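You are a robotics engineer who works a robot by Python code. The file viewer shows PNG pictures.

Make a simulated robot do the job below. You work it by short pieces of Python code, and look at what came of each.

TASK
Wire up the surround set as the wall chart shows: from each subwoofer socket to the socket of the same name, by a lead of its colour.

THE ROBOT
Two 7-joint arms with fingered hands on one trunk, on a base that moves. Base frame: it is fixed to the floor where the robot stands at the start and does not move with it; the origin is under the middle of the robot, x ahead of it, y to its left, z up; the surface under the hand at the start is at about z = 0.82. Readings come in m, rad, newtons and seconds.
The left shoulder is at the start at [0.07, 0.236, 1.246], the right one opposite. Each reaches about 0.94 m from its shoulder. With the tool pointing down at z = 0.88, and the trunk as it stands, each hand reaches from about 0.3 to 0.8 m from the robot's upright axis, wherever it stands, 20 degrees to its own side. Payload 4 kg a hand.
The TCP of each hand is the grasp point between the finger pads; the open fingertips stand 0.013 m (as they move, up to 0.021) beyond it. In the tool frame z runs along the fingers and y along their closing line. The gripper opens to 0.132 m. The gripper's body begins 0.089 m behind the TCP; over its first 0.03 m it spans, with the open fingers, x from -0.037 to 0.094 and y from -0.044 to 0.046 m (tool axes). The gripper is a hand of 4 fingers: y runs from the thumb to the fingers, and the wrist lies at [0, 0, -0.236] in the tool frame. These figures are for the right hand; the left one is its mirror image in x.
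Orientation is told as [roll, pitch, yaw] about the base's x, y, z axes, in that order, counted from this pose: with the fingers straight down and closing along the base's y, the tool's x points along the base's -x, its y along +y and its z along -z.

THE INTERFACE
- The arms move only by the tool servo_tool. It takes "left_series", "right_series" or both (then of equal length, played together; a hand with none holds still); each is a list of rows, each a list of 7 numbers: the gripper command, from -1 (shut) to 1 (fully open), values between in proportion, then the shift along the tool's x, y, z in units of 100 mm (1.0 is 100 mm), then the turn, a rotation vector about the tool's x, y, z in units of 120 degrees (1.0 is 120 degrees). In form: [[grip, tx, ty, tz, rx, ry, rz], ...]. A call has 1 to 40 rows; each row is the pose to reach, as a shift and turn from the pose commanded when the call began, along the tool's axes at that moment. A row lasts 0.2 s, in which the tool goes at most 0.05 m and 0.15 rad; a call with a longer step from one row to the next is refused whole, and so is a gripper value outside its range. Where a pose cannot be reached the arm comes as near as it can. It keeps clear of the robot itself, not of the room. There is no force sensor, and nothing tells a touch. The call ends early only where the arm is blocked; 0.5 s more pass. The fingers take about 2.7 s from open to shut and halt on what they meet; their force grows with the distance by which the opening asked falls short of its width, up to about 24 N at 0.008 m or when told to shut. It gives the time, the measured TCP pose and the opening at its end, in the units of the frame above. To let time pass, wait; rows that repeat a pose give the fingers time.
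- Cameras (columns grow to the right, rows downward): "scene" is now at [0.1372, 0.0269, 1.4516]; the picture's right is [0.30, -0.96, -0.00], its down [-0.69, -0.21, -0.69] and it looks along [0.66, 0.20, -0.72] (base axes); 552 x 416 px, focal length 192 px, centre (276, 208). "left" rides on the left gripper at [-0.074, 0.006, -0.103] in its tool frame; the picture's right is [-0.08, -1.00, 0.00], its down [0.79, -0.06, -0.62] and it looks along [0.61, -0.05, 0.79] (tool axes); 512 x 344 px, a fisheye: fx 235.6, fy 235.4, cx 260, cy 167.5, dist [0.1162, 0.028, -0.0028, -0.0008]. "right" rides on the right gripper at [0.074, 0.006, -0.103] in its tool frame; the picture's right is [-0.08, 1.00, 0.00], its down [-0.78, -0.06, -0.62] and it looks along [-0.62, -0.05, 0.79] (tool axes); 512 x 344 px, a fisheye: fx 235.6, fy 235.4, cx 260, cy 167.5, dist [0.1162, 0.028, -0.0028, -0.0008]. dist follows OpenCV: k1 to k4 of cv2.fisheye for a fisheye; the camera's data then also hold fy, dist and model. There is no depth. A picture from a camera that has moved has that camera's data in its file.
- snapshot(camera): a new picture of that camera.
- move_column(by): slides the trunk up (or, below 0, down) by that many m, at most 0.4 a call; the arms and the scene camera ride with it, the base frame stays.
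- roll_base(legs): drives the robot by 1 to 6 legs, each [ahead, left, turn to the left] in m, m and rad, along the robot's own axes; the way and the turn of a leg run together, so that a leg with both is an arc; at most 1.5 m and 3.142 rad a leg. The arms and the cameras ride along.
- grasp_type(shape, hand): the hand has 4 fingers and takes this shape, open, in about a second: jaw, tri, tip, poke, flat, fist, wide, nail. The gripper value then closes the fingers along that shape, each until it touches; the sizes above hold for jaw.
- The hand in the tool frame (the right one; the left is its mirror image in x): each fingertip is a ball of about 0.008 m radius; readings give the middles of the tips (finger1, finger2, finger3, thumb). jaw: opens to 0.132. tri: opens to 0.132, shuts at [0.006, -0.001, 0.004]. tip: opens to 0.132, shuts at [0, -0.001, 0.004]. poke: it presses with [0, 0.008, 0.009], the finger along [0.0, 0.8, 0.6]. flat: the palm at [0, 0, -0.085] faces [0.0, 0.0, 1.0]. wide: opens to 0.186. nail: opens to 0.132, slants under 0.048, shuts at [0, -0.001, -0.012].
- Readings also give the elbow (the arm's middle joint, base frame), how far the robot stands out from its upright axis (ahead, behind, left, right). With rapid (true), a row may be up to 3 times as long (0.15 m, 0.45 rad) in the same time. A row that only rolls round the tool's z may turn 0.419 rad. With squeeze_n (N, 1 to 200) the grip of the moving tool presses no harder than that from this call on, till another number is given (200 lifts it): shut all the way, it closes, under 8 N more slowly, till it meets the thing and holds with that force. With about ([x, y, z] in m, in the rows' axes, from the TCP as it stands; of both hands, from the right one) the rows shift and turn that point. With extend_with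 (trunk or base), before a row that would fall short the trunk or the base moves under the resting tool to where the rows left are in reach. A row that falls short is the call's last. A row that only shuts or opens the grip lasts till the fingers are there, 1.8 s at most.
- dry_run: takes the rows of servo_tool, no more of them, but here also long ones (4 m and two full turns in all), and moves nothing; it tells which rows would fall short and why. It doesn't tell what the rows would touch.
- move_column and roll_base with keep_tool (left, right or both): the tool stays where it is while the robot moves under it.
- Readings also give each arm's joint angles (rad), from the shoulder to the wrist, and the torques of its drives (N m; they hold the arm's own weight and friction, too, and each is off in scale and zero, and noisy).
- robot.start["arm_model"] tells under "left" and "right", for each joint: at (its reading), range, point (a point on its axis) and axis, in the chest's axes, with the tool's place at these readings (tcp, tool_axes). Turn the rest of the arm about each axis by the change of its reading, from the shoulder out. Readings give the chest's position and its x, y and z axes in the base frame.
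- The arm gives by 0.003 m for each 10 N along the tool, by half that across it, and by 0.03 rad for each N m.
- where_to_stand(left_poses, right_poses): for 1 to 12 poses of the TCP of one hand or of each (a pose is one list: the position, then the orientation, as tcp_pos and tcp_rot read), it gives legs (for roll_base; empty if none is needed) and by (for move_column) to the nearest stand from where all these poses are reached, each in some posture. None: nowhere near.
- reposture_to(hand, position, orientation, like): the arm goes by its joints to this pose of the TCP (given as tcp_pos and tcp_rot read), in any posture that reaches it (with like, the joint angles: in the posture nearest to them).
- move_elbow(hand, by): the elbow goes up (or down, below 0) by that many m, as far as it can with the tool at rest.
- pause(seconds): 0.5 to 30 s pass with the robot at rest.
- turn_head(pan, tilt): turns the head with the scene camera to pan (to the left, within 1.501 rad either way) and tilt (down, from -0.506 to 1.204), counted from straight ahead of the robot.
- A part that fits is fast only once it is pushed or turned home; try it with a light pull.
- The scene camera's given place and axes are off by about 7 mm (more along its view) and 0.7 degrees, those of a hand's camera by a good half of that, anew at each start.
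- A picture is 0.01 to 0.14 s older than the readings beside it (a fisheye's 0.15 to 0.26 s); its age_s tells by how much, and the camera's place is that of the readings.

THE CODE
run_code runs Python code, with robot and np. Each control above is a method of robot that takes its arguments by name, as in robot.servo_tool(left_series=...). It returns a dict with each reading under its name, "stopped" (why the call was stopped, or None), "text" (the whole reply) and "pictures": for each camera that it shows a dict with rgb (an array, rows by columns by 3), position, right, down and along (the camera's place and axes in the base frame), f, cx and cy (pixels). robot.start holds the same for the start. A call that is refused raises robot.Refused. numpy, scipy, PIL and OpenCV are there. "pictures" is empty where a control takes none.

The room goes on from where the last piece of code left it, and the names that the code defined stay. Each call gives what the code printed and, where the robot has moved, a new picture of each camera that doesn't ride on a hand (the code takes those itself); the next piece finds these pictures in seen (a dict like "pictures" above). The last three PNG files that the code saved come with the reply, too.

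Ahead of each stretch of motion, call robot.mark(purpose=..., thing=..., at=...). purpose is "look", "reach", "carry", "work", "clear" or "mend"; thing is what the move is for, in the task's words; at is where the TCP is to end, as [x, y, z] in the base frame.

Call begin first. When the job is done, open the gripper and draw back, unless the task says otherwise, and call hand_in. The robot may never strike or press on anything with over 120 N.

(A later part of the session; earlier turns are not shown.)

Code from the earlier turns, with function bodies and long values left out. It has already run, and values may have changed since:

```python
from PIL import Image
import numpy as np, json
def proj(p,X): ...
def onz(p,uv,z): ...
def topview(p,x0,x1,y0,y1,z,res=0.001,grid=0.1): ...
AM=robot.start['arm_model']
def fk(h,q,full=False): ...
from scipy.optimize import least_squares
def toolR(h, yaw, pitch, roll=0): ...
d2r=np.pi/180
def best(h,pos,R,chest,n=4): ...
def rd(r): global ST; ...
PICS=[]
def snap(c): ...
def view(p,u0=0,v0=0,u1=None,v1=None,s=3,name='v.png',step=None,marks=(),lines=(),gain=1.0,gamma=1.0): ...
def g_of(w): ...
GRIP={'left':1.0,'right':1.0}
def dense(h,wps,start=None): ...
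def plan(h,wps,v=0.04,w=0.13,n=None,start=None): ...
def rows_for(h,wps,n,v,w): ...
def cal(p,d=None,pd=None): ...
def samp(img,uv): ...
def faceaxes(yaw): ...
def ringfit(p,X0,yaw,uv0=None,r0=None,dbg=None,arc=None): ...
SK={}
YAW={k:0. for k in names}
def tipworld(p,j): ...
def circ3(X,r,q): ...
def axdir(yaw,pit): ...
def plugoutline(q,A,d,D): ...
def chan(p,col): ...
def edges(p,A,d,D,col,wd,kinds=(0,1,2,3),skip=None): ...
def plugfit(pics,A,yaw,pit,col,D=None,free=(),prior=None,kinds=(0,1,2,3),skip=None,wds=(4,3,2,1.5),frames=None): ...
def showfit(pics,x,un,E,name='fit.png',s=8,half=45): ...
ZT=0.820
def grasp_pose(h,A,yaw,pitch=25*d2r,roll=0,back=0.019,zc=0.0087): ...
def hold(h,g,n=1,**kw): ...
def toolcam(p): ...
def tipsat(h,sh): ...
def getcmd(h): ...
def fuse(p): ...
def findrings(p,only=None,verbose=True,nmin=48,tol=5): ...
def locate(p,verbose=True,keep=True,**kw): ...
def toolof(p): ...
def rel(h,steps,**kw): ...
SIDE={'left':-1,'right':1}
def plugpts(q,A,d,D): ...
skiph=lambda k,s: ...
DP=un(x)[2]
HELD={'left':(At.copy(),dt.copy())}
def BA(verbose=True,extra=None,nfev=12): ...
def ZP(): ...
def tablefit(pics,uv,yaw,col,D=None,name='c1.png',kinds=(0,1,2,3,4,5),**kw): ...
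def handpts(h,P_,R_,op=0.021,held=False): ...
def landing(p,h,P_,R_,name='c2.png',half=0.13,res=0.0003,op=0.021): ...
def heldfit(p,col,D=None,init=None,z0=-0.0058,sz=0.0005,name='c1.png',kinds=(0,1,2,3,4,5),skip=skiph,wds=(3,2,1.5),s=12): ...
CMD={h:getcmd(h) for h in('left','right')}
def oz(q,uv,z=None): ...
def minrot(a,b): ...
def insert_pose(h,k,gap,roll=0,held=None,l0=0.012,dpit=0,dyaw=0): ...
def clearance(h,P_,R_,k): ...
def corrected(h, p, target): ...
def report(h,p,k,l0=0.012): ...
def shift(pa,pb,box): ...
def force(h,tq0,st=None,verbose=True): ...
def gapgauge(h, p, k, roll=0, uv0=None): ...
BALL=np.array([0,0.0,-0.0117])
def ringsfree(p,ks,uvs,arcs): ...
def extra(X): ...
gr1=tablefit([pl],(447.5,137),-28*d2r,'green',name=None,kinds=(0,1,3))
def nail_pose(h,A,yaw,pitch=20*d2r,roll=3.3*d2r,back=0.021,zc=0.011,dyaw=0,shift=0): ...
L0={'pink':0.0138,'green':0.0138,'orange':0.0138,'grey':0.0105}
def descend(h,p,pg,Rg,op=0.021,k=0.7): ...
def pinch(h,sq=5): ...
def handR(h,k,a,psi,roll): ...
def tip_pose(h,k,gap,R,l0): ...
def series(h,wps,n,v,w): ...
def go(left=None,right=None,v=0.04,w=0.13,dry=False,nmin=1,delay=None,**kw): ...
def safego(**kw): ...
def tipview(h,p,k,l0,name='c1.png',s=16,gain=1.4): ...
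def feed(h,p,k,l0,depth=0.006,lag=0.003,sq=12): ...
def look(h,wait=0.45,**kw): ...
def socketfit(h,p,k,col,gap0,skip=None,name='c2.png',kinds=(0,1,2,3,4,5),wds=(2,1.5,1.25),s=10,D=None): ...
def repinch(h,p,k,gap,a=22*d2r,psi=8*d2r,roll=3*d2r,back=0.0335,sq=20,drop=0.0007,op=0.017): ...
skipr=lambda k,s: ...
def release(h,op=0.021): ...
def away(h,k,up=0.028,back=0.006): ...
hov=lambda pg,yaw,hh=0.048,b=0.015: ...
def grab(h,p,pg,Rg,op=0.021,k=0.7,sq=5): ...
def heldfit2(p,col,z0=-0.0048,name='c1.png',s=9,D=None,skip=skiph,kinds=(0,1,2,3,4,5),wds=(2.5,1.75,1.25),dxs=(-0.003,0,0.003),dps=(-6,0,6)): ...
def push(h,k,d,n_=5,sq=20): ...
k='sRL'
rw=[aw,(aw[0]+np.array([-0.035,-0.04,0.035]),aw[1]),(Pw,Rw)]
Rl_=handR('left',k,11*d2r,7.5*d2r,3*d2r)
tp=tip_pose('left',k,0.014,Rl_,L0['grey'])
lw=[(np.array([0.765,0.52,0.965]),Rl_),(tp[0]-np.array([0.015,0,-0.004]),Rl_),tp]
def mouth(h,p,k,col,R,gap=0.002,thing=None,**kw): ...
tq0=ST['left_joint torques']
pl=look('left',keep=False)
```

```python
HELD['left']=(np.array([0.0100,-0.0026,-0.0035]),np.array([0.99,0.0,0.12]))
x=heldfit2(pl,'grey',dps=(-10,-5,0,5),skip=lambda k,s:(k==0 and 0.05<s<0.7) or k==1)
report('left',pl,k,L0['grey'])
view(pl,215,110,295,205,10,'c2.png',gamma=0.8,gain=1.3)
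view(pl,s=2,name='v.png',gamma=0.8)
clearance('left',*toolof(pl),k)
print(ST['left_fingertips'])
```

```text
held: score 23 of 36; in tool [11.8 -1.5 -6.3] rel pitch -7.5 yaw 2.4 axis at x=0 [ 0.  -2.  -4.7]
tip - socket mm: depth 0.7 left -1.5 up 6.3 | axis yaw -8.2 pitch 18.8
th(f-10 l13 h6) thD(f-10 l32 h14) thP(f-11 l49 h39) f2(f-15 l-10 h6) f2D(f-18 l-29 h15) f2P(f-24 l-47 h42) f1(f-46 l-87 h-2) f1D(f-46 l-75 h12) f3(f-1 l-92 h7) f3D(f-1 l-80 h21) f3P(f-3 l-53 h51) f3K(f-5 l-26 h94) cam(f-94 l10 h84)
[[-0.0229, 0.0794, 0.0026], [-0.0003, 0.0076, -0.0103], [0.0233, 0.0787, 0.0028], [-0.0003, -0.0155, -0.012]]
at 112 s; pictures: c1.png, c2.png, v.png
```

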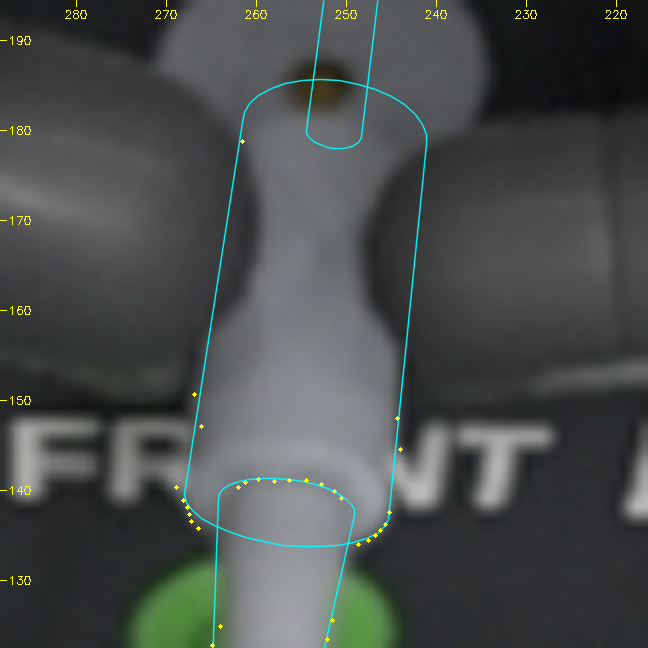

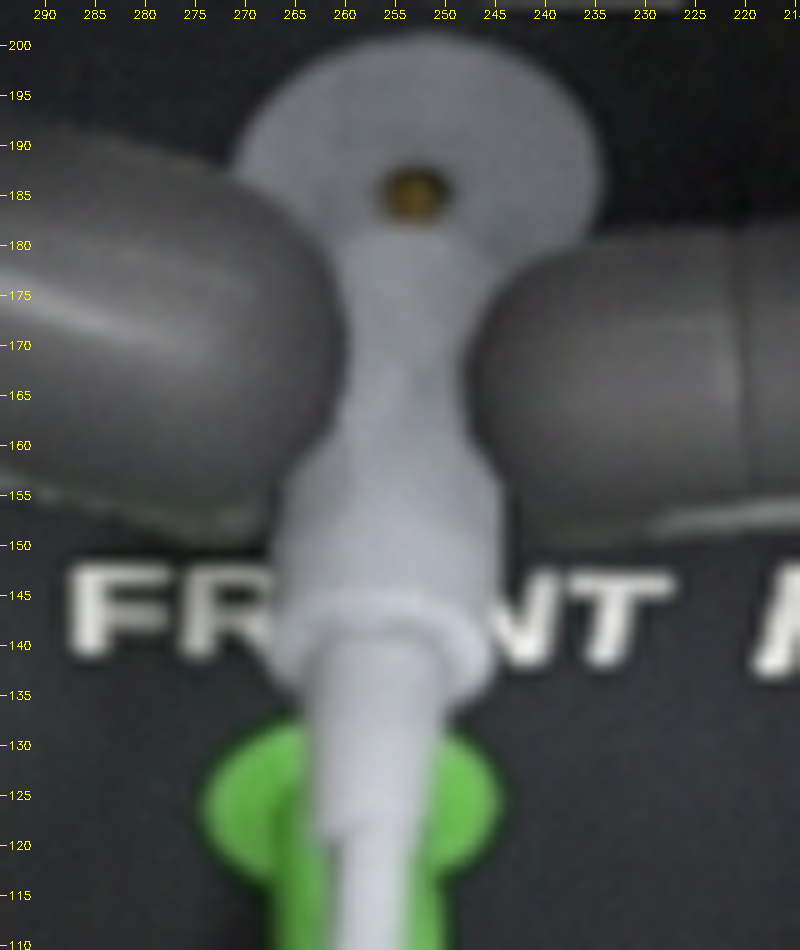

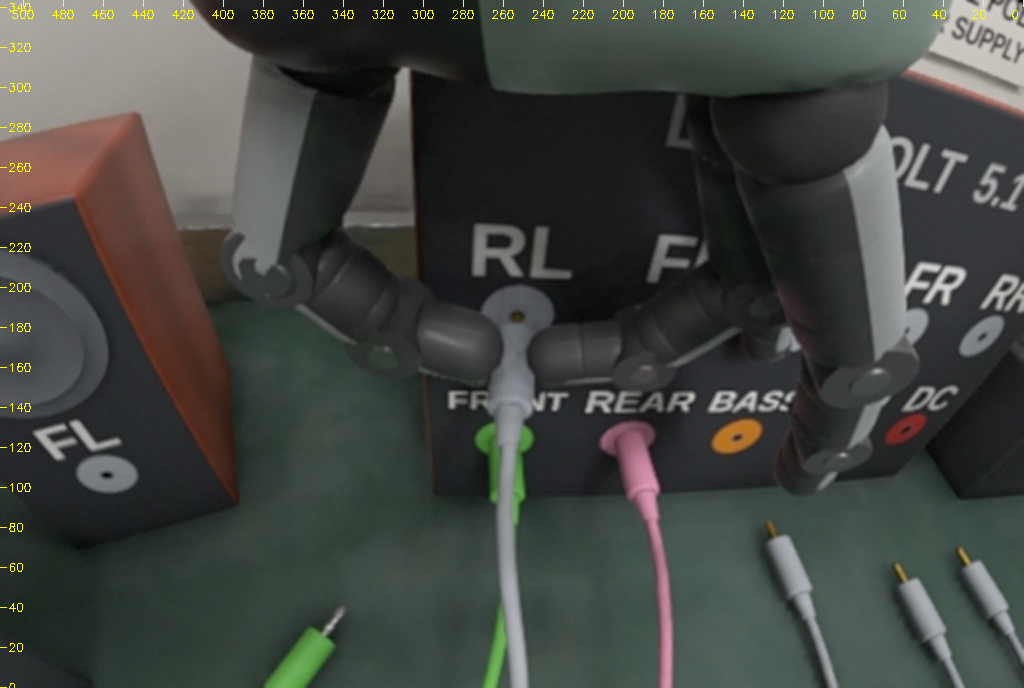

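```python
def manfit(p,pts,l0,x0=None,z0=-0.0047,extra=None,name='c1.png'):
    # pts: dict of pixel points: 'front' top of front rim, 'rel' top of relief start, 'end' top of relief end, 'tip' centre of pin tip, 'L','R' sides of rear rim
    q=cal(p); P_,R_=toolof(p); h=p['cam']; At,dt=HELD[h]; d0=R_@dt
    def model(x):
        A=x[:3]; d=axdir(x[3],x[4]); v=q['position']-(A-d*0.013); vp=v-(v@d)*d; a=vp/np.linalg.norm(vp); b=np.cross(d,a); L=DP['L']
        return {'front':A+a*DP['R'],'rel':A-d*L+a*DP['r1'],'end':A-d*(L+DP['l1'])+a*DP['r3'],'tip':A+d*l0,'L':A-d*L-b*DP['R'],'R':A-d*L+b*DP['R']}
    def axz(x):
        a=R_.T@(x[:3]-P_); d=R_.T@axdir(x[3],x[4]); return a-d*a[0]/d[0]
    def f(x):
        M=model(x); return np.r_[np.concatenate([(proj(q,M[k_])[0]-np.array(u))/np.array([0.7,0.5] if k_ not in 'LR' else [0.4,2]) for k_,u in pts.items()]),(axz(x)[2]-z0)/0.0004,extra(x) if extra else []]
    s=least_squares(f,np.r_[P_+R_@At,np.arctan2(d0[1],d0[0]),np.arcsin(d0[2])],x_scale=[1e-3]*3+[.03,.03]); x=s.x
    sd=np.sqrt(np.diag(np.linalg.inv(s.jac.T@s.jac)))
    At=R_.T@(x[:3]-P_); dt=R_.T@axdir(x[3],x[4]); HELD[h]=(At,dt)
    print('res',s.fun.round(1),'sd',(sd[:3]*1000).round(1),(sd[3:]/d2r).round(1)); print('in tool',(At*1000).round(1),'rel pitch %.1f yaw %.1f'%(np.arctan2(dt[2],abs(dt[0]))/d2r,np.arcsin(dt[1])/d2r))
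    return x
HELD['left']=(np.array([0.0100,-0.0026,-0.0035]),np.array([0.99,0.0,0.12]))
x=manfit(pl,{'front':(253.5,181.5),'rel':(256.3,141.2),'end':(257,122),'tip':(253,184.5),'L':(267.7,139),'R':(245,138.5)},L0['grey'])
report('left',pl,k,L0['grey'])
sv=HELD['left']
HELD['left']=(np.array([0.0150,-0.0026,-0.0035]),np.array([0.99,0.0,0.12]))
x=manfit(PICS[88],{'front':(253,188),'rel':(256,152.5),'end':(257.5,132.2),'tip':(252.4,191.3),'L':(267.3,148),'R':(245,147)},L0['grey'])
report('left',PICS[88],k,L0['grey'])
HELD['left']=sv
```

```text
res [-0.1 -1.5 -0.5  3.   0.6 -1.8  0.3  0.8  1.  -0.3 -1.2 -0.8  0.5] sd [0.4 0.2 0.3] [0.5 0.7]
in tool [ 9.2 -2.7 -3.3] rel pitch 7.7 yaw -1.2
tip - socket mm: depth -0.5 left 0.2 up 0.0 | axis yaw -5.8 pitch 3.4
res [-0.2 -0.  -0.3 -0.  -0.   0.1  0.2  0.1  0.7  0.2 -0.4 -0.3  0.1] sd [0.4 0.2 0.3] [0.5 0.6]
in tool [15.4 -2.8 -2.5] rel pitch 7.8 yaw -0.5
tip - socket mm: depth -1.9 left 0.3 up 0.6 | axis yaw -6.6 pitch 3.5
at 112 s; pictures: none, as the robot has not moved
```

```python
ps=locate(snap('scene'),keep=False)
im=topview(cal(ps),0.43,0.95,0.15,0.93,ZT+0.003,0.0007,0.05); Image.fromarray(np.clip(255*(im/255.)**0.75,0,255).astype(np.uint8)).save('v.png')
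pr=look('right',wait=0); view(pr,s=2,name='c2.png',gamma=0.8)
im=topview(cal(pl),0.66,0.88,0.25,0.65,ZT+0.003,0.0004,0.05); Image.fromarray(np.clip(255*(im/255.)**0.75,0,255).astype(np.uint8)).save('c1.png')
```

```text
pic 90 no rings
pic 91 pd [ 0.1  0.1  0.1  0.1 -0.2  1.5] {'C': [0.0, -0.0], 'FR': [0.0, 0.1], 'POD': [-0.0, -0.0], 'RR': [0.1, 0.0], 'sFRONT': [0.1, -0.0], 'sREAR': [0.2, 0.0], 'sRR': [-0.1, -0.0]}
at 112 s; pictures: v.png, c2.png, c1.png
```

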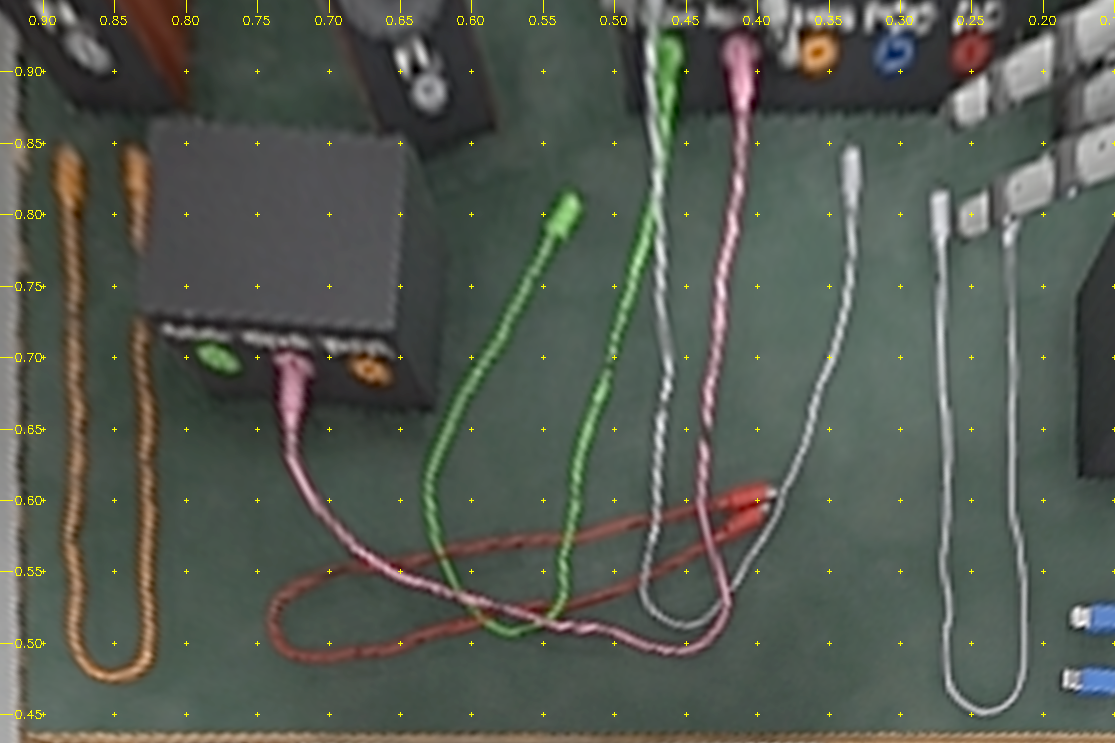

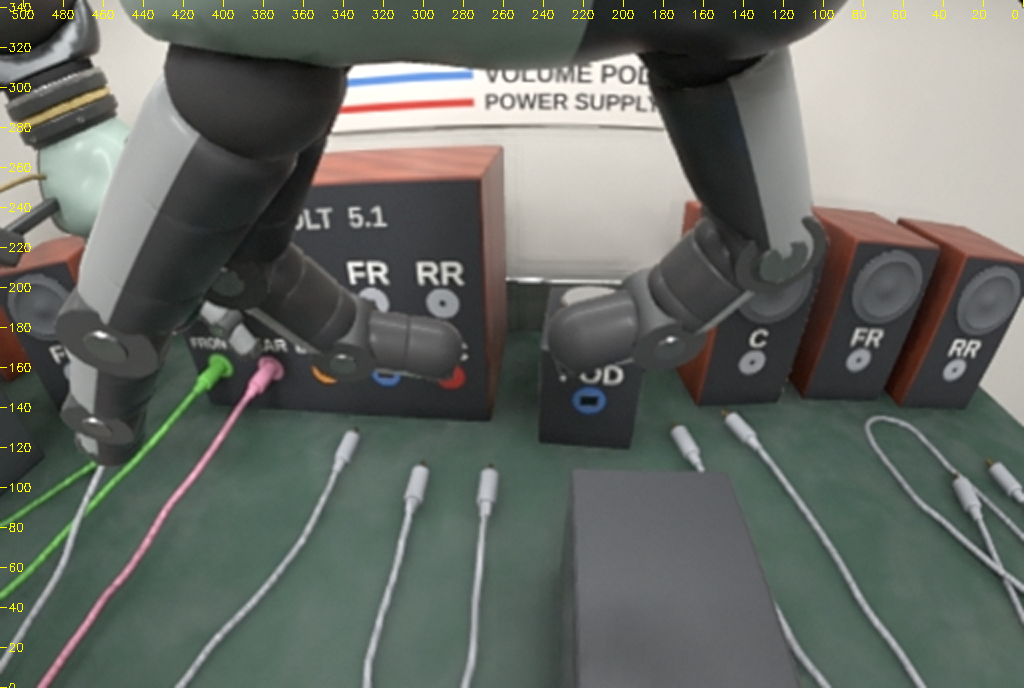

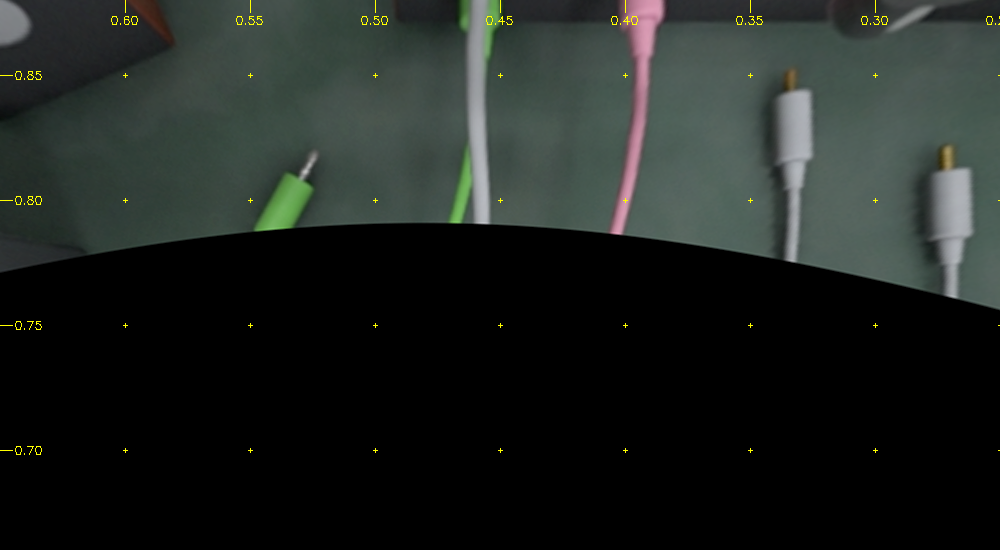

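```python
At,dt=HELD['left']; print(At,dt)
yawX=-12*d2r; RX=toolR('left',yawX,8*d2r,SIDE['left']*8*d2r); AX=np.array([0.722,0.533,ZT+0.0072]); PX=AX-RX@At
for held,op in((True,0.0055),(False,0.021)):
    print({k_:((c-[0,0,ZT+r])*1000).round(0).tolist() for k_,(c,r) in handpts('left',PX,RX,op,held).items()})
print('plug dir',RX@dt)
landing(ps,'left',PX,RX,name='c1.png')
print(gr1)
pg,Rg=nail_pose('left',gr1[:3],gr1[3],dyaw=-3*d2r,back=0.0215)
landing(ps,'left',pg,Rg,name='c2.png')
P_,R_=CMD['left']
lw=[(P_+np.array([-0.03,0.002,0.0]),R_),(PX+np.array([0.01,-0.005,0.04]),RX),(PX,RX)]
r=go(left=lw,dry=True,v=0.03)
```

```text
[ 0.00921952 -0.00269031 -0.00327069] [ 0.9907921  -0.02054239  0.13382459]
{'th': [714.0, 546.0, 4.0], 'thD': [717.0, 565.0, 10.0], 'thP': [717.0, 585.0, 32.0], 'f2': [709.0, 523.0, 7.0], 'f2D': [705.0, 505.0, 17.0], 'f2P': [698.0, 491.0, 45.0], 'f1': [672.0, 449.0, 8.0], 'f1D': [672.0, 462.0, 20.0], 'f3': [716.0, 441.0, 14.0], 'f3D': [717.0, 454.0, 26.0], 'f3P': [719.0, 483.0, 53.0], 'f3K': [719.0, 514.0, 90.0], 'cam': [624.0, 558.0, 75.0]}
{'th': [716.0, 554.0, 3.0], 'thD': [719.0, 573.0, 8.0], 'thP': [719.0, 592.0, 31.0], 'f2': [708.0, 515.0, 8.0], 'f2D': [703.0, 498.0, 19.0], 'f2P': [696.0, 483.0, 46.0], 'f1': [668.0, 439.0, 18.0], 'f1D': [670.0, 454.0, 27.0], 'f3': [713.0, 430.0, 24.0], 'f3D': [714.0, 445.0, 34.0], 'f3P': [717.0, 478.0, 57.0], 'f3K': [719.0, 514.0, 90.0], 'cam': [624.0, 558.0, 75.0]}
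plug dir [ 0.9823119  -0.18723593  0.00245818]
bottoms mm: th 2.8  thD 8.5  thP 30.6  f2 8.2  f2D 18.5  f2P 46.2  f1 17.6  f1D 27.3  f3 23.9  f3D 33.7  f3P 56.6  f3K 89.6  cam 75.1  
[ 0.80924863  0.53047641  0.82534146 -0.49584065  0.02293744]
bottoms mm: th 0.6  thD 7.4  thP 29.6  f2 2.8  f2D 11.2  f2P 36.2  f1 0.7  f1D 11.0  f3 16.4  f3D 26.7  f3P 50.8  f3K 84.4  cam 50.9  
9 rows; every row is in reach
left
at 112 s; pictures: scene, c1.png, c2.png
```

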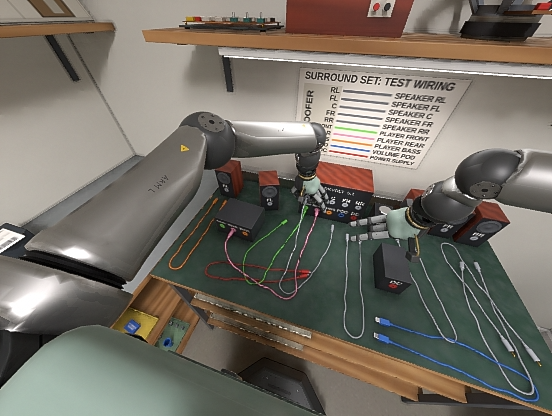

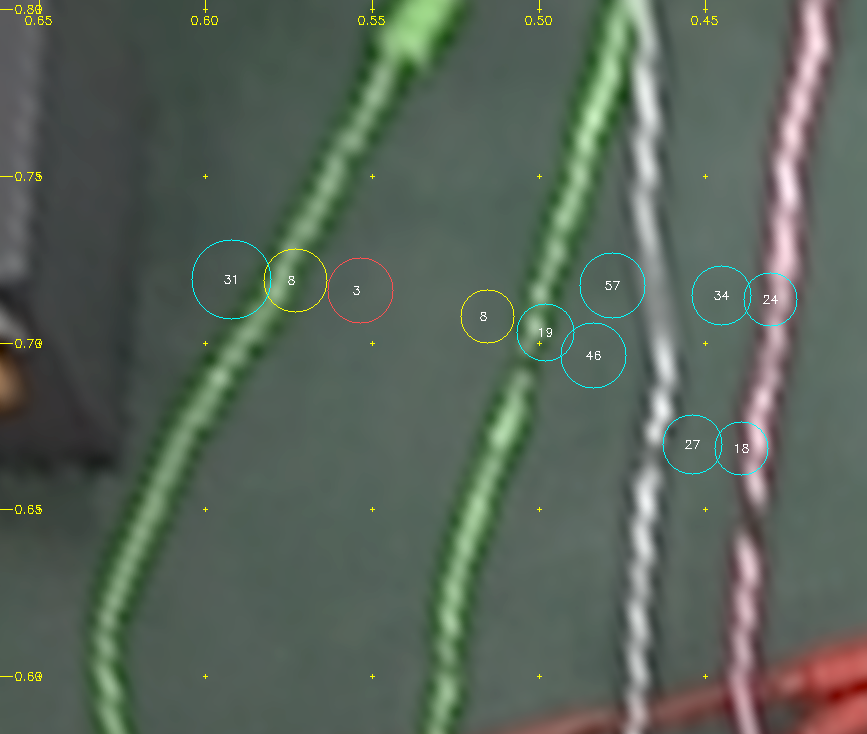

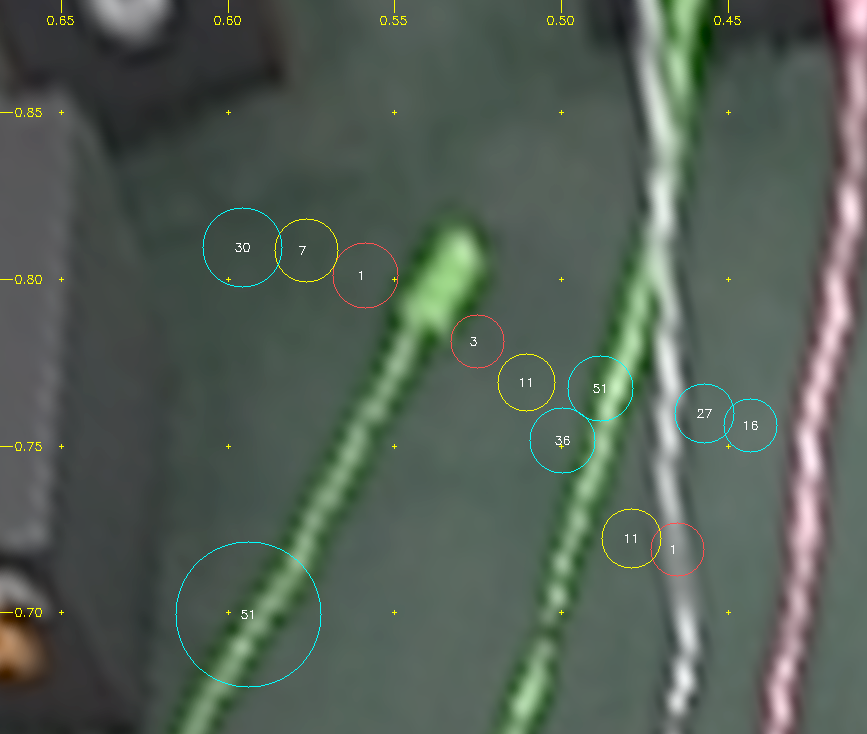

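```python
yawX=0*d2r; RX=toolR('left',yawX,8*d2r,SIDE['left']*7*d2r); AX=np.array([0.722,0.530,ZT+0.0075]); PX=AX-RX@At
lw=[(P_+np.array([-0.03,0.002,0.0]),R_),(PX+np.array([0.012,-0.008,0.04]),RX),(PX+np.array([0,0,0.01]),RX),(PX,RX)]
robot.mark(purpose='mend',thing='grey lead, plug that slid in the pinch',at=[float(a) for a in PX])
safego(left=lw,v=0.028,squeeze_n=6)
pl=look('left',keep=False); view(pl,s=2,name='v.png',gamma=0.8)
P_,R_=toolof(pl); print(CMD['left'][0],P_,'plug height',(P_+R_@At)[2]-ZT, ST['left_fingertips'])
```

```text
9 rows; every row is in reach
left
left 9 rows; err mm [-1.5 -1.2  2.3] mrad [-7.  0. -4.] open 0.0036 tq [26.99, 0.4, 7.78, 0.76, 0.43, 0.0, -0.15] stopped None
pic 92 pd [ 0.   0.2 -0.4  0.5  0.5  0.2] {'sDC': [0.0, -0.1], 'sFR': [0.0, 0.0]}
[0.7133254  0.52677866 0.8233396 ] [0.71153968 0.52586092 0.8244159 ] plug height 0.008546339325918417 [[-0.0227, 0.0791, 0.0022], [-0.0002, 0.009, -0.0095], [0.0226, 0.0806, 0.0027], [0.0008, -0.0141, -0.0114]]
at 115 s; pictures: scene, v.png
```

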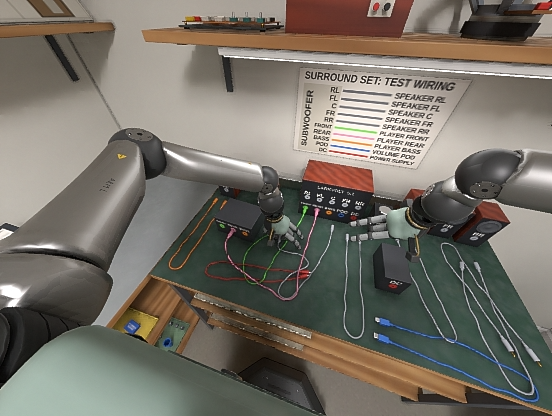

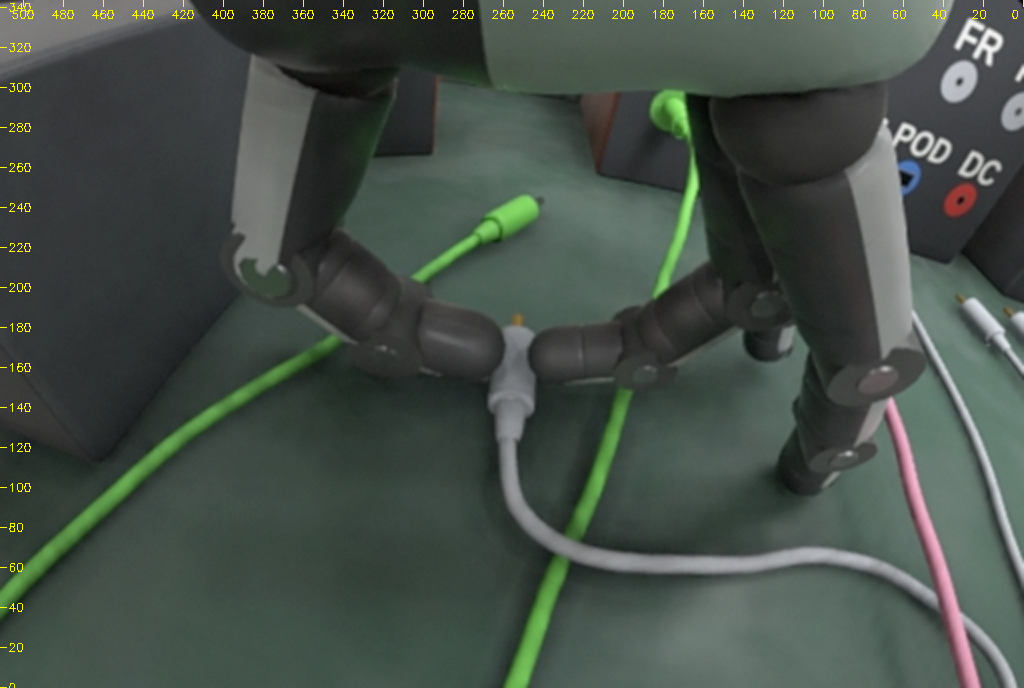

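```python
robot.mark(purpose='mend',thing='grey lead, plug that slid in the pinch',at=[float(a) for a in PX])
release('left')
pg,Rg=nail_pose('left',gr1[:3],gr1[3],dyaw=1*d2r,back=0.0215)
ph=hov(pg,gr1[3])
robot.mark(purpose='reach',thing='green lead, plug for player FRONT',at=[float(a) for a in pg])
safego(left=[(PX+np.array([0.003,0,0.03]),RX),(ph,Rg)],v=0.035)
pl=look('left'); view(pl,s=2,name='v.png',gamma=0.8)
gr1=tablefit([pl],gr1[:3],gr1[3],'green')
pg,Rg=nail_pose('left',gr1[:3],gr1[3],dyaw=1*d2r,back=0.0215); landing(pl,'left',pg,Rg)
```

```text
left 1 rows; err mm [ 0.9 -0.6  0.9] mrad [-2.  2. -7.] open 0.02 tq [28.0, 0.06, 8.61, 0.23, 0.49, 0.07, -0.09] stopped None
7 rows; every row is in reach
left
left 7 rows; err mm [0.1 0.1 0.8] mrad [ 2.  1. -4.] open 0.0201 tq [29.84, 0.5, 8.56, -0.42, 0.96, -0.09, -0.12] stopped None
pic 93 pd [ 0.3  0.2  0.5 -0.8 -0.3  0.5] {'sFL': [0.2, 0.3], 'sFRONT': [-0.3, -0.1], 'sREAR': [-0.1, 0.1], 'sRL': [0.1, 0.0]}
fit A [0.8085 0.5296 0.8252] yaw -31.0 pit -0.7 {} n 75 med 0.16 out 11 sd [0.34 0.2  0.28] [0.2 0.4]
bottoms mm: th 0.6  thD 7.4  thP 29.6  f2 2.8  f2D 11.2  f2P 36.2  f1 0.7  f1D 11.0  f3 16.4  f3D 26.7  f3P 50.8  f3K 84.4  cam 50.9
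at 119 s; pictures: scene, v.png, c1.png, c2.png
```

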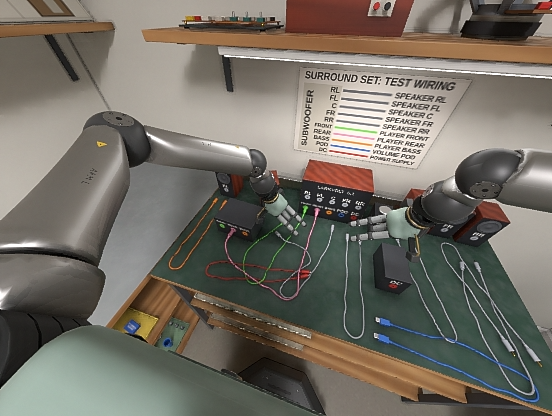

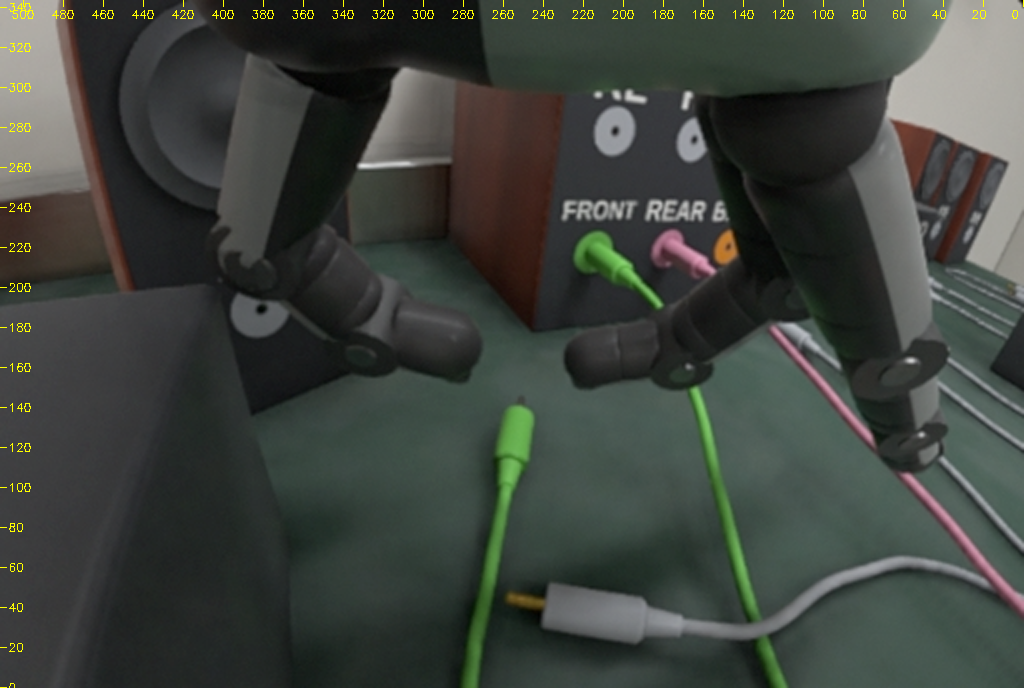

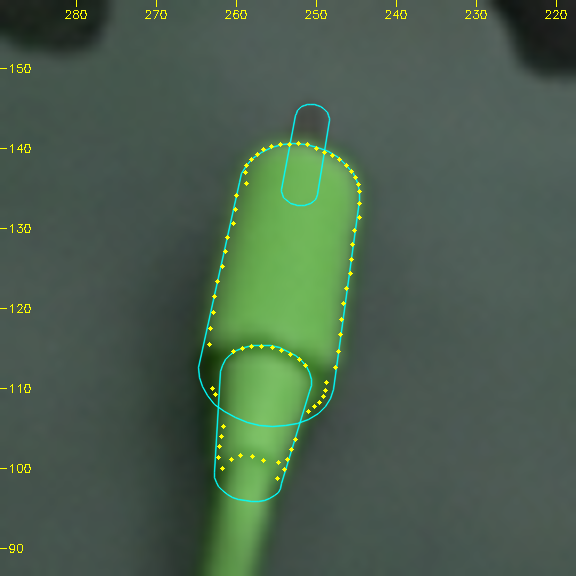

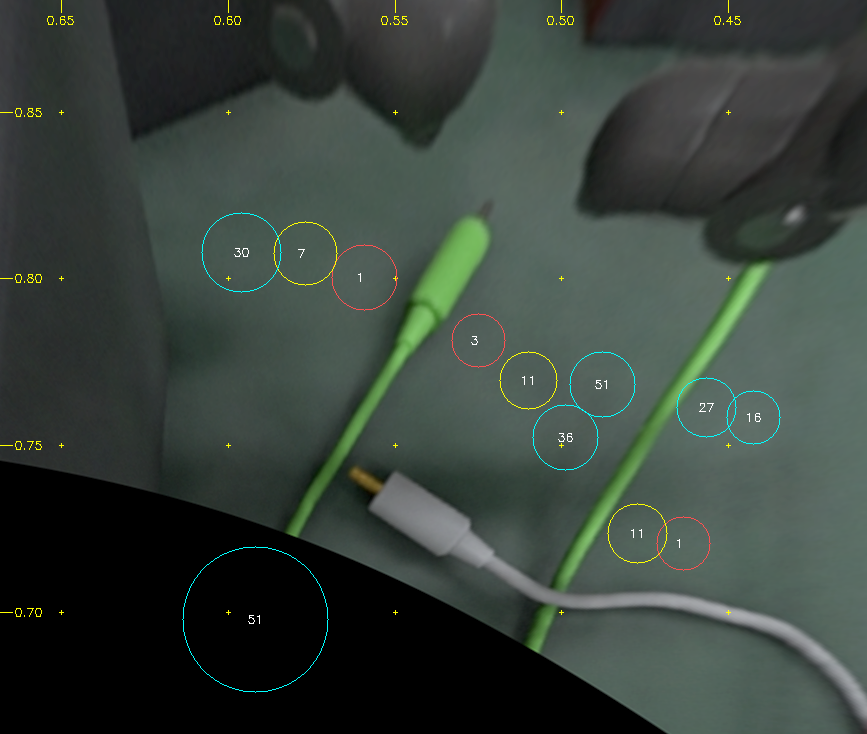

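```python
g1a=tablefit([pl],(241,42),55*d2r,'grey',name='c2.png')
robot.mark(purpose='reach',thing='green lead, plug for player FRONT',at=[float(a) for a in pg])
grab('left',pl,pg,Rg)
robot.mark(purpose='carry',thing='green lead, plug for player FRONT',at=[float(a) for a in pg+np.array([0,0,0.03])])
def lift(h,z=0.032):
    return rel(h,[(-1,(0,0,z*f)) for f in(0.2,0.5,1)],squeeze_n=5)
lift('left')
pl=look('left'); x=heldfit2(pl,'green'); view(pl,s=2,name='v.png',gamma=0.8)
```

```text
fit A [0.7313 0.5494 0.8261] yaw 55.9 pit -1.5 {} n 37 med 0.35 out 7 sd [0.14 0.24 0.28] [0.5 0.9]
left grab: err [ 0.1 -2.1  1.5] open 0.0053 stopped None [[-0.0234, 0.0964, -0.0067], [-0.0005, 0.0097, -0.0106], [0.0227, 0.0888, -0.001], [-0.0002, -0.0138, -0.0116]]
left 3 rows; err mm [ 0.5 -1.4  1.2] mrad [ 2.  1. -1.] open 0.0053 tq [29.79, 0.29, 8.46, -0.96, 0.74, 0.05, -0.21] stopped None
pic 94 pd [-1.3  0.1 -0.5 -0.5  0.6 -0.3] {'FL': [0.1, -0.3], 'sFRONT': [-0.1, 0.1], 'sREAR': [-0.2, 0.0]}
held: score 31 of 43; in tool [18.5 -1.8  1.5] rel pitch 19.1 yaw -0.7 axis at x=0 [ 0.  -1.6 -4.9]
at 123 s; pictures: scene, c2.png, c1.png, v.png
```

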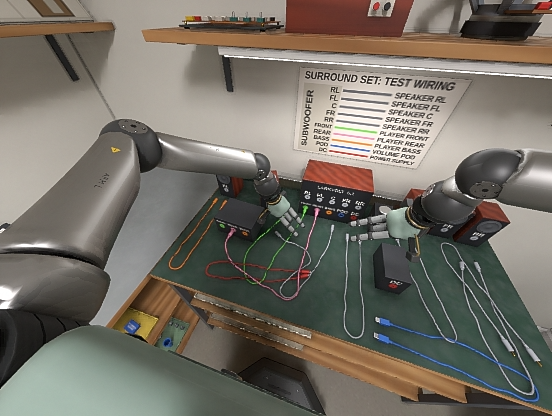

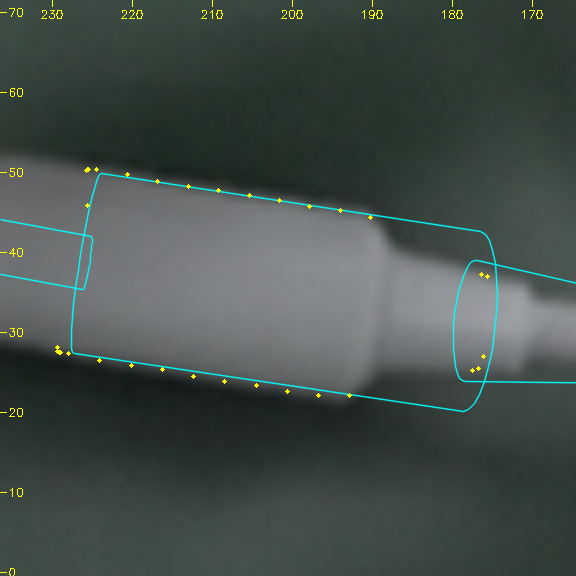

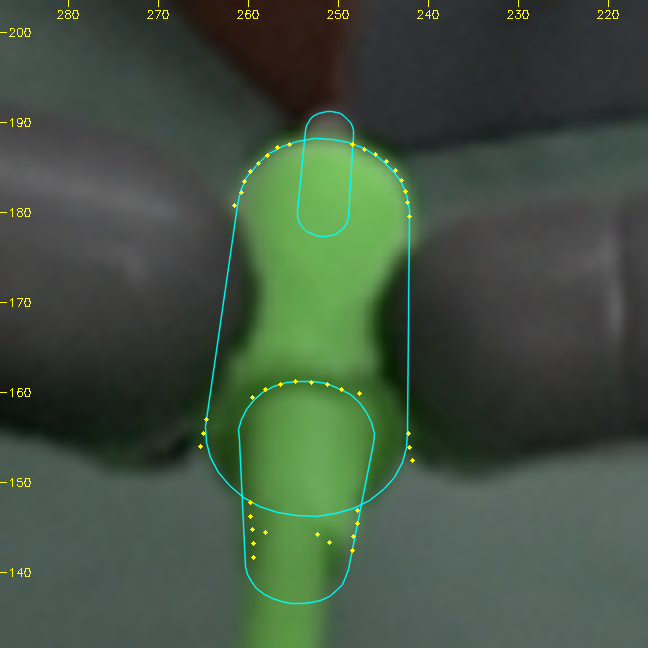

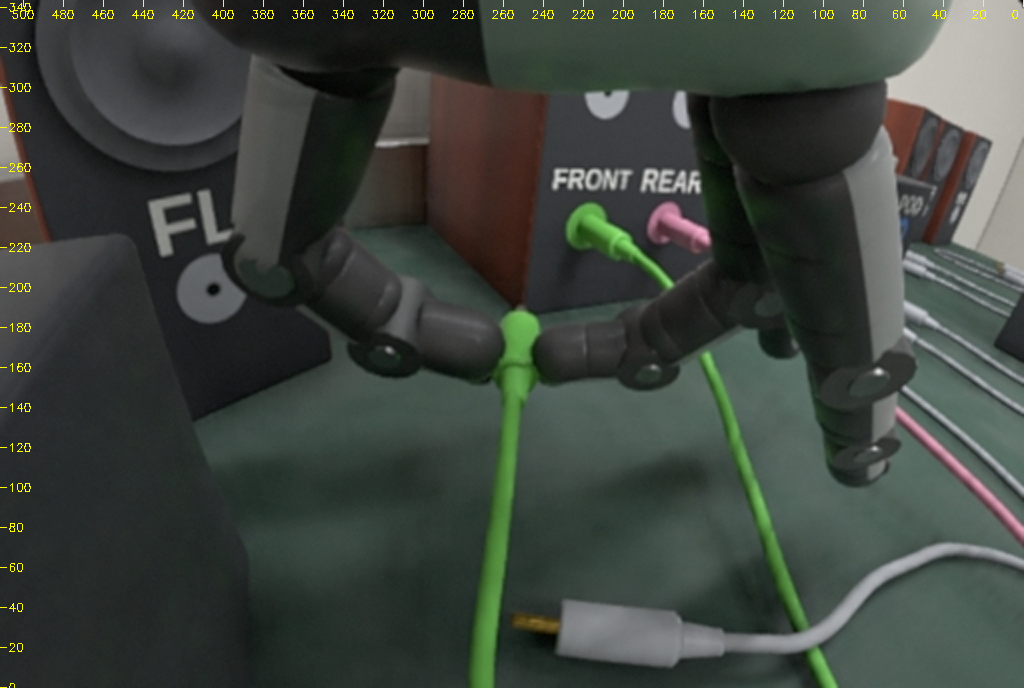

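```python
view(pl,205,10,275,55,14,'c2.png',gamma=0.8,gain=1.2)
q=cal(pl)
for uv in ((255,34.5),(231,32),(171,28),(255,38.5),(255,30.5)): print(uv,onz(q,uv,ZT+0.006).round(4))
k='pFRONT'
chest=np.array(ST['chest position'])
for roll in (3,20,38):
    Rl_=handR('left',k,18*d2r,1*d2r,roll*d2r); tp=tip_pose('left',k,-0.008,Rl_,L0['green']); print(roll); clearance('left',*tp,k); print(best('left',*tp,chest)[:2])
for yaw,pit in ((90,25),(75,25),(60,30),(75,40),(90,40),(60,45)):
    R=toolR('right',yaw*d2r,pit*d2r); b=best('right',np.array([0.755,0.675,0.915]),R,chest); 
    p,Rt,pts,ax=fk('right',b[2],True); print(yaw,pit,b[0],round(b[1],2),b[2].round(2),'elbow',(pts[3]+chest).round(2),'wrist',(pts[5]+chest).round(2))
print(ST['right_joint angles'],AM['right']['range'])
```

```text
(255, 34.5) [0.7408 0.5624 0.826 ]
(231, 32) [0.7354 0.5533 0.826 ]
(171, 28) [0.7213 0.5295 0.826 ]
(255, 38.5) [0.7426 0.5616 0.826 ]
(255, 30.5) [0.7391 0.5633 0.826 ]
3
th(f-18 l12 h8) thD(f-20 l31 h14) thP(f-26 l48 h39) f2(f-19 l-12 h7) f2D(f-22 l-31 h16) f2P(f-29 l-49 h42) f1(f-40 l-91 h-3) f1D(f-44 l-80 h10) f3(f4 l-91 h11) f3D(f0 l-80 h24) f3P(f-8 l-53 h54) f3K(f-18 l-26 h95) cam(f-109 l-2 h73)
(np.False_, np.float64(-0.3937042539540325))
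20
th(f-18 l14 h4) thD(f-20 l34 h5) thP(f-26 l57 h24) f2(f-19 l-9 h10) f2D(f-22 l-25 h24) f2P(f-29 l-34 h55) f1(f-40 l-88 h24) f1D(f-44 l-73 h33) f3(f4 l-84 h37) f3D(f0 l-69 h47) f3P(f-8 l-35 h67) f3K(f-18 l3 h99) cam(f-109 l20 h70)
(np.False_, np.float64(-0.5038719416595749))
38
th(f-18 l14 h-1) thD(f-20 l33 h-6) thP(f-26 l62 h5) f2(f-19 l-6 h13) f2D(f-22 l-16 h31) f2P(f-29 l-16 h63) f1(f-40 l-76 h50) f1D(f-44 l-59 h54) f3(f4 l-68 h62) f3D(f0 l-51 h66) f3P(f-8 l-13 h74) f3K(f-18 l33 h93) cam(f-109 l40 h61)
(np.False_, np.float64(-0.5891495313196269))
90 25 True -0.0 [ 1.67 -0.4  -2.2   0.7  -0.61  0.64 -0.05] elbow [0.52 0.32 1.26] wrist [0.74 0.56 1.13]
75 25 True -0.0 [ 1.63 -0.4  -2.03  0.7  -0.79  0.42  0.04] elbow [0.52 0.32 1.25] wrist [0.72 0.57 1.13]
60 30 False -0.09 [ 1.46 -0.31 -1.61  0.78 -0.97 -0.09  0.  ] elbow [0.53 0.3  1.21] wrist [0.7  0.57 1.12]
75 40 False -0.24 [ 1.42 -0.16 -1.63  0.92 -0.77  0.07 -0.24] elbow [0.54 0.25 1.19] wrist [0.72 0.53 1.1 ]
90 40 False -0.14 [ 1.51 -0.26 -1.89  0.7  -0.66  0.51 -0.33] elbow [0.53 0.28 1.22] wrist [0.75 0.52 1.1 ]
60 45 False -0.33 [ 1.32 -0.07 -1.55  1.15 -0.69 -0.29 -0.06] elbow [0.54 0.22 1.16] wrist [0.67 0.53 1.08]
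[2.063, 0.752, -2.077, 2.039, -1.11, -0.066, 1.08] [[-1.15192, 2.96706], [-0.40143, 2.56563], [-2.56563, 2.56563], [0.03491, 2.51327], [-1.46608, 1.46608], [-2.00713, 2.00713], [-3.00197, 3.00197]]
at 123 s; pictures: c2.png
```

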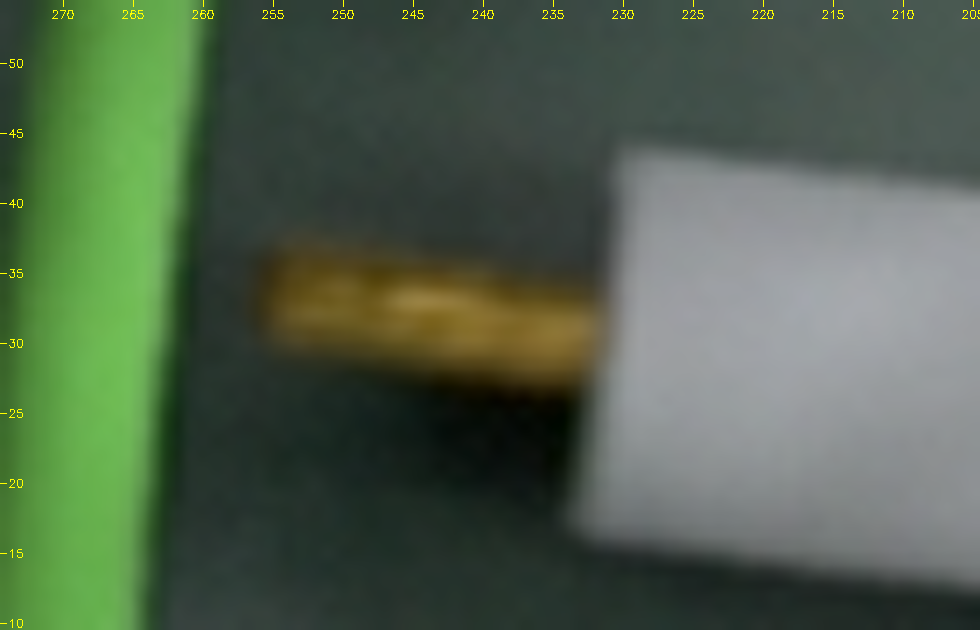

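```python
Rl_=handR('left',k,17*d2r,0*d2r,36*d2r)
tp=tip_pose('left',k,0.016,Rl_,L0['green'])
P_,R_=CMD['left']
Rm=toolR('left',-15*d2r,19*d2r,SIDE['left']*12*d2r)
lw=[(P_+np.array([-0.015,0.005,0.07]),R_),(np.array([0.68,0.64,0.965]),Rm),(np.array([0.605,0.745,0.915]),Rl_),(tp[0]+np.array([-0.012,0,0.006]),Rl_),tp]
F1=lambda h:np.array([0.023*SIDE[h],0.008,0.005])
def steady_pose(h,C,R,tips=None):
    T=np.array([[0.023,0.008,0.005],[0,0.008,0.005],[-0.023,0.008,0.005],[0,-0.01,0.004]]) @ R.T
    t=T[T[:,2].argmin()]; return np.array(C,float)+np.array([0,0,0.008])-t
Rs=toolR('right',70*d2r,35*d2r); Ps=steady_pose('right',(0.748,0.69,0.904),Rs); print(Ps,best('right',Ps,Rs,chest))
rw=[(np.array([0.73,0.45,1.0]),toolR('right',45*d2r,30*d2r),-1),(Ps+np.array([0,-0.02,0.035]),Rs,-1),(Ps+np.array([0,0,0.012]),Rs,-1)]
r=go(left=lw,right=rw,dry=True)
```

```text
[0.7609805  0.70227319 0.92928802] (np.True_, np.float64(-0.05675532626299029), array([ 1.51751301, -0.34467467, -1.75497936,  0.71777916, -0.80964393,
        0.16109188, -0.06674701]))
15 rows; every row is in reach
left
  least gap between hands -0.003
at 123 s; pictures: scene
```

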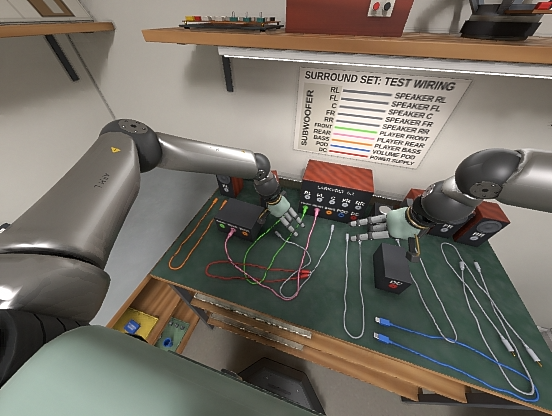

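```python
SHAPE={'left':'nail','right':'nail'}
_handpts=handpts
def handpts(h,P_,R_,op=0.021,held=False):
    if SHAPE[h]=='nail': return _handpts(h,P_,R_,op,held)
    sx=SIDE[h]; L={'cam':((sx*0.078,0.006,-0.106),0.022),'th':((0,-0.01,0.004),0.01),'thD':((0,-0.026,-0.012),0.01),'thP':((0,-0.042,-0.045),0.012)}
    for n_,x_ in(('f1',0.023*sx),('f2',0),('f3',-0.023*sx)):
        L.update({n_:((x_,0.008,0.005),0.0083),n_+'D':((x_,0.026,-0.010),0.009),n_+'P':((x_,0.044,-0.043),0.011),n_+'K':((x_,0.03,-0.095),0.014)})
    return {k:(P_+R_@np.array(v),r) for k,(v,r) in L.items()}
def shape(h,s):
    r=rd(robot.grasp_type(shape=s,hand=h)); SHAPE[h]=s; GRIP[h]=1.0; print(h,s,'open',r[h+'_opening'],'t',r['time']); return r
Rs=toolR('right',70*d2r,38*d2r); Ps=steady_pose('right',(0.748,0.68,0.904),Rs); print(Ps,best('right',Ps,Rs,chest))
rw=[(np.array([0.73,0.45,1.0]),toolR('right',45*d2r,30*d2r),-1),(Ps+np.array([0,-0.02,0.035]),Rs,-1),(Ps+np.array([0,0,0.012]),Rs,-1)]
SHAPE['right']='jaw'
r=go(left=lw,right=rw,dry=True,delay={'right':3})
for kk,rl in(('pFRONT',36),('pREAR',3),('pBASS',3)):
    R=handR('left',kk,20*d2r,3*d2r,rl*d2r); P=SK[kk]-axdir(YAW[kk],0)*0.015-R@BALL
    A=list(handpts('left',P,R,0.005,True).values())+[(P-R[:,2]*z,0.055) for z in(0.12,0.18,0.24)]; B=list(handpts('right',Ps,Rs).values())+[(Ps-Rs[:,2]*z,0.055) for z in(0.12,0.18,0.24)]
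    print(kk,min(np.linalg.norm(c-d)-r1-r2 for c,r1 in A for d,r2 in B))
SHAPE['right']='nail'
```

```text
[0.76066356 0.6914024  0.93010027] (np.False_, np.float64(-0.15835636597715683), array([ 1.46349094, -0.24307363, -1.64691093,  0.84617724, -0.80770825,
        0.04672705, -0.12908014]))
18 rows; every row is in reach
left
  least gap between hands 0.053
pFRONT 0.028594216017070438
pREAR 0.03254382071195744
pBASS 0.025090669844653805
at 123 s; pictures: scene
```

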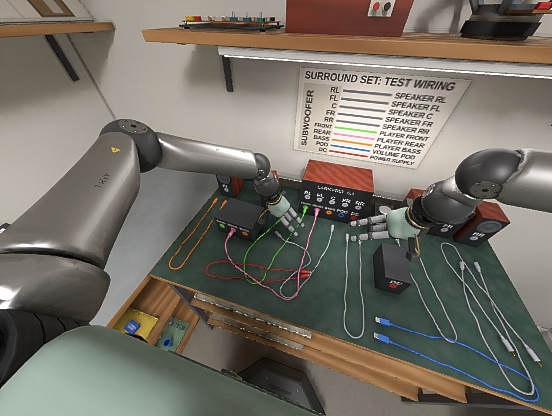

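```python
Ps=steady_pose('right',(0.753,0.68,0.904),Rs)
rw=[(np.array([0.73,0.45,1.0]),toolR('right',45*d2r,30*d2r),-1),(Ps+np.array([0,-0.02,0.035]),Rs,-1),(Ps+np.array([0,0,0.010]),Rs,-1)]
robot.mark(purpose='reach',thing='player, to steady it',at=[float(a) for a in Ps])
shape('right','jaw')
robot.mark(purpose='carry',thing='green lead, plug for player FRONT',at=[float(a) for a in tp[0]])
safego(left=lw,right=rw,delay={'right':3})
pl=look('left',keep=False); x=heldfit2(pl,'green'); report('left',pl,k,L0['green']); view(pl,s=2,name='v.png',gamma=0.8)
pr=look('right',wait=0,keep=False); view(pr,s=2,name='c2.png',gamma=0.8); print(ST['right_fingertips'],ST['right_joint angles'])
```

```text
right jaw open 0.1307 t 123.9
18 rows; every row is in reach
left
  least gap between hands 0.057
left 18 rows; err mm [-0.3  1.9  0. ] mrad [-1.  2. -4.] open 0.0056 tq [15.79, -1.58, 8.64, 2.15, 1.11, 0.5, -0.14] stopped None
right 18 rows; err mm [ 0.5 -0.3 -0.8] mrad [-7. -0. -2.] open 0.0286 tq [22.07, -0.89, 8.74, -2.18, 0.87, 0.31, 0.27] stopped None
pic 95 pd [ 0.1 -0.9 -0.3 -0.7  0.2 -0. ] {'pFRONT': [-0.0, -0.3], 'pBASS': [-0.0, 0.3]}
held: score 38 of 52; in tool [17.7 -2.   1. ] rel pitch 18.5 yaw -0.8 axis at x=0 [ 0.  -1.7 -4.9]
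tip - socket mm: depth -17.6 left 1.9 up -0.2 | axis yaw -0.5 pitch -1.8
pic 96 pd [-0.6  0.  -0.8 -0.1  0.8  0.1] {'FL': [0.0, -0.1]}
[[0.0232, 0.0173, 0.0056], [0.0005, 0.0198, 0.0049], [-0.0232, 0.0177, 0.0053], [0.0, -0.0281, 0.0039]] [1.669, -0.255, -2.018, 0.96, -0.545, 0.244, 0.239]
at 130 s; pictures: scene, c1.png, v.png, c2.png
```

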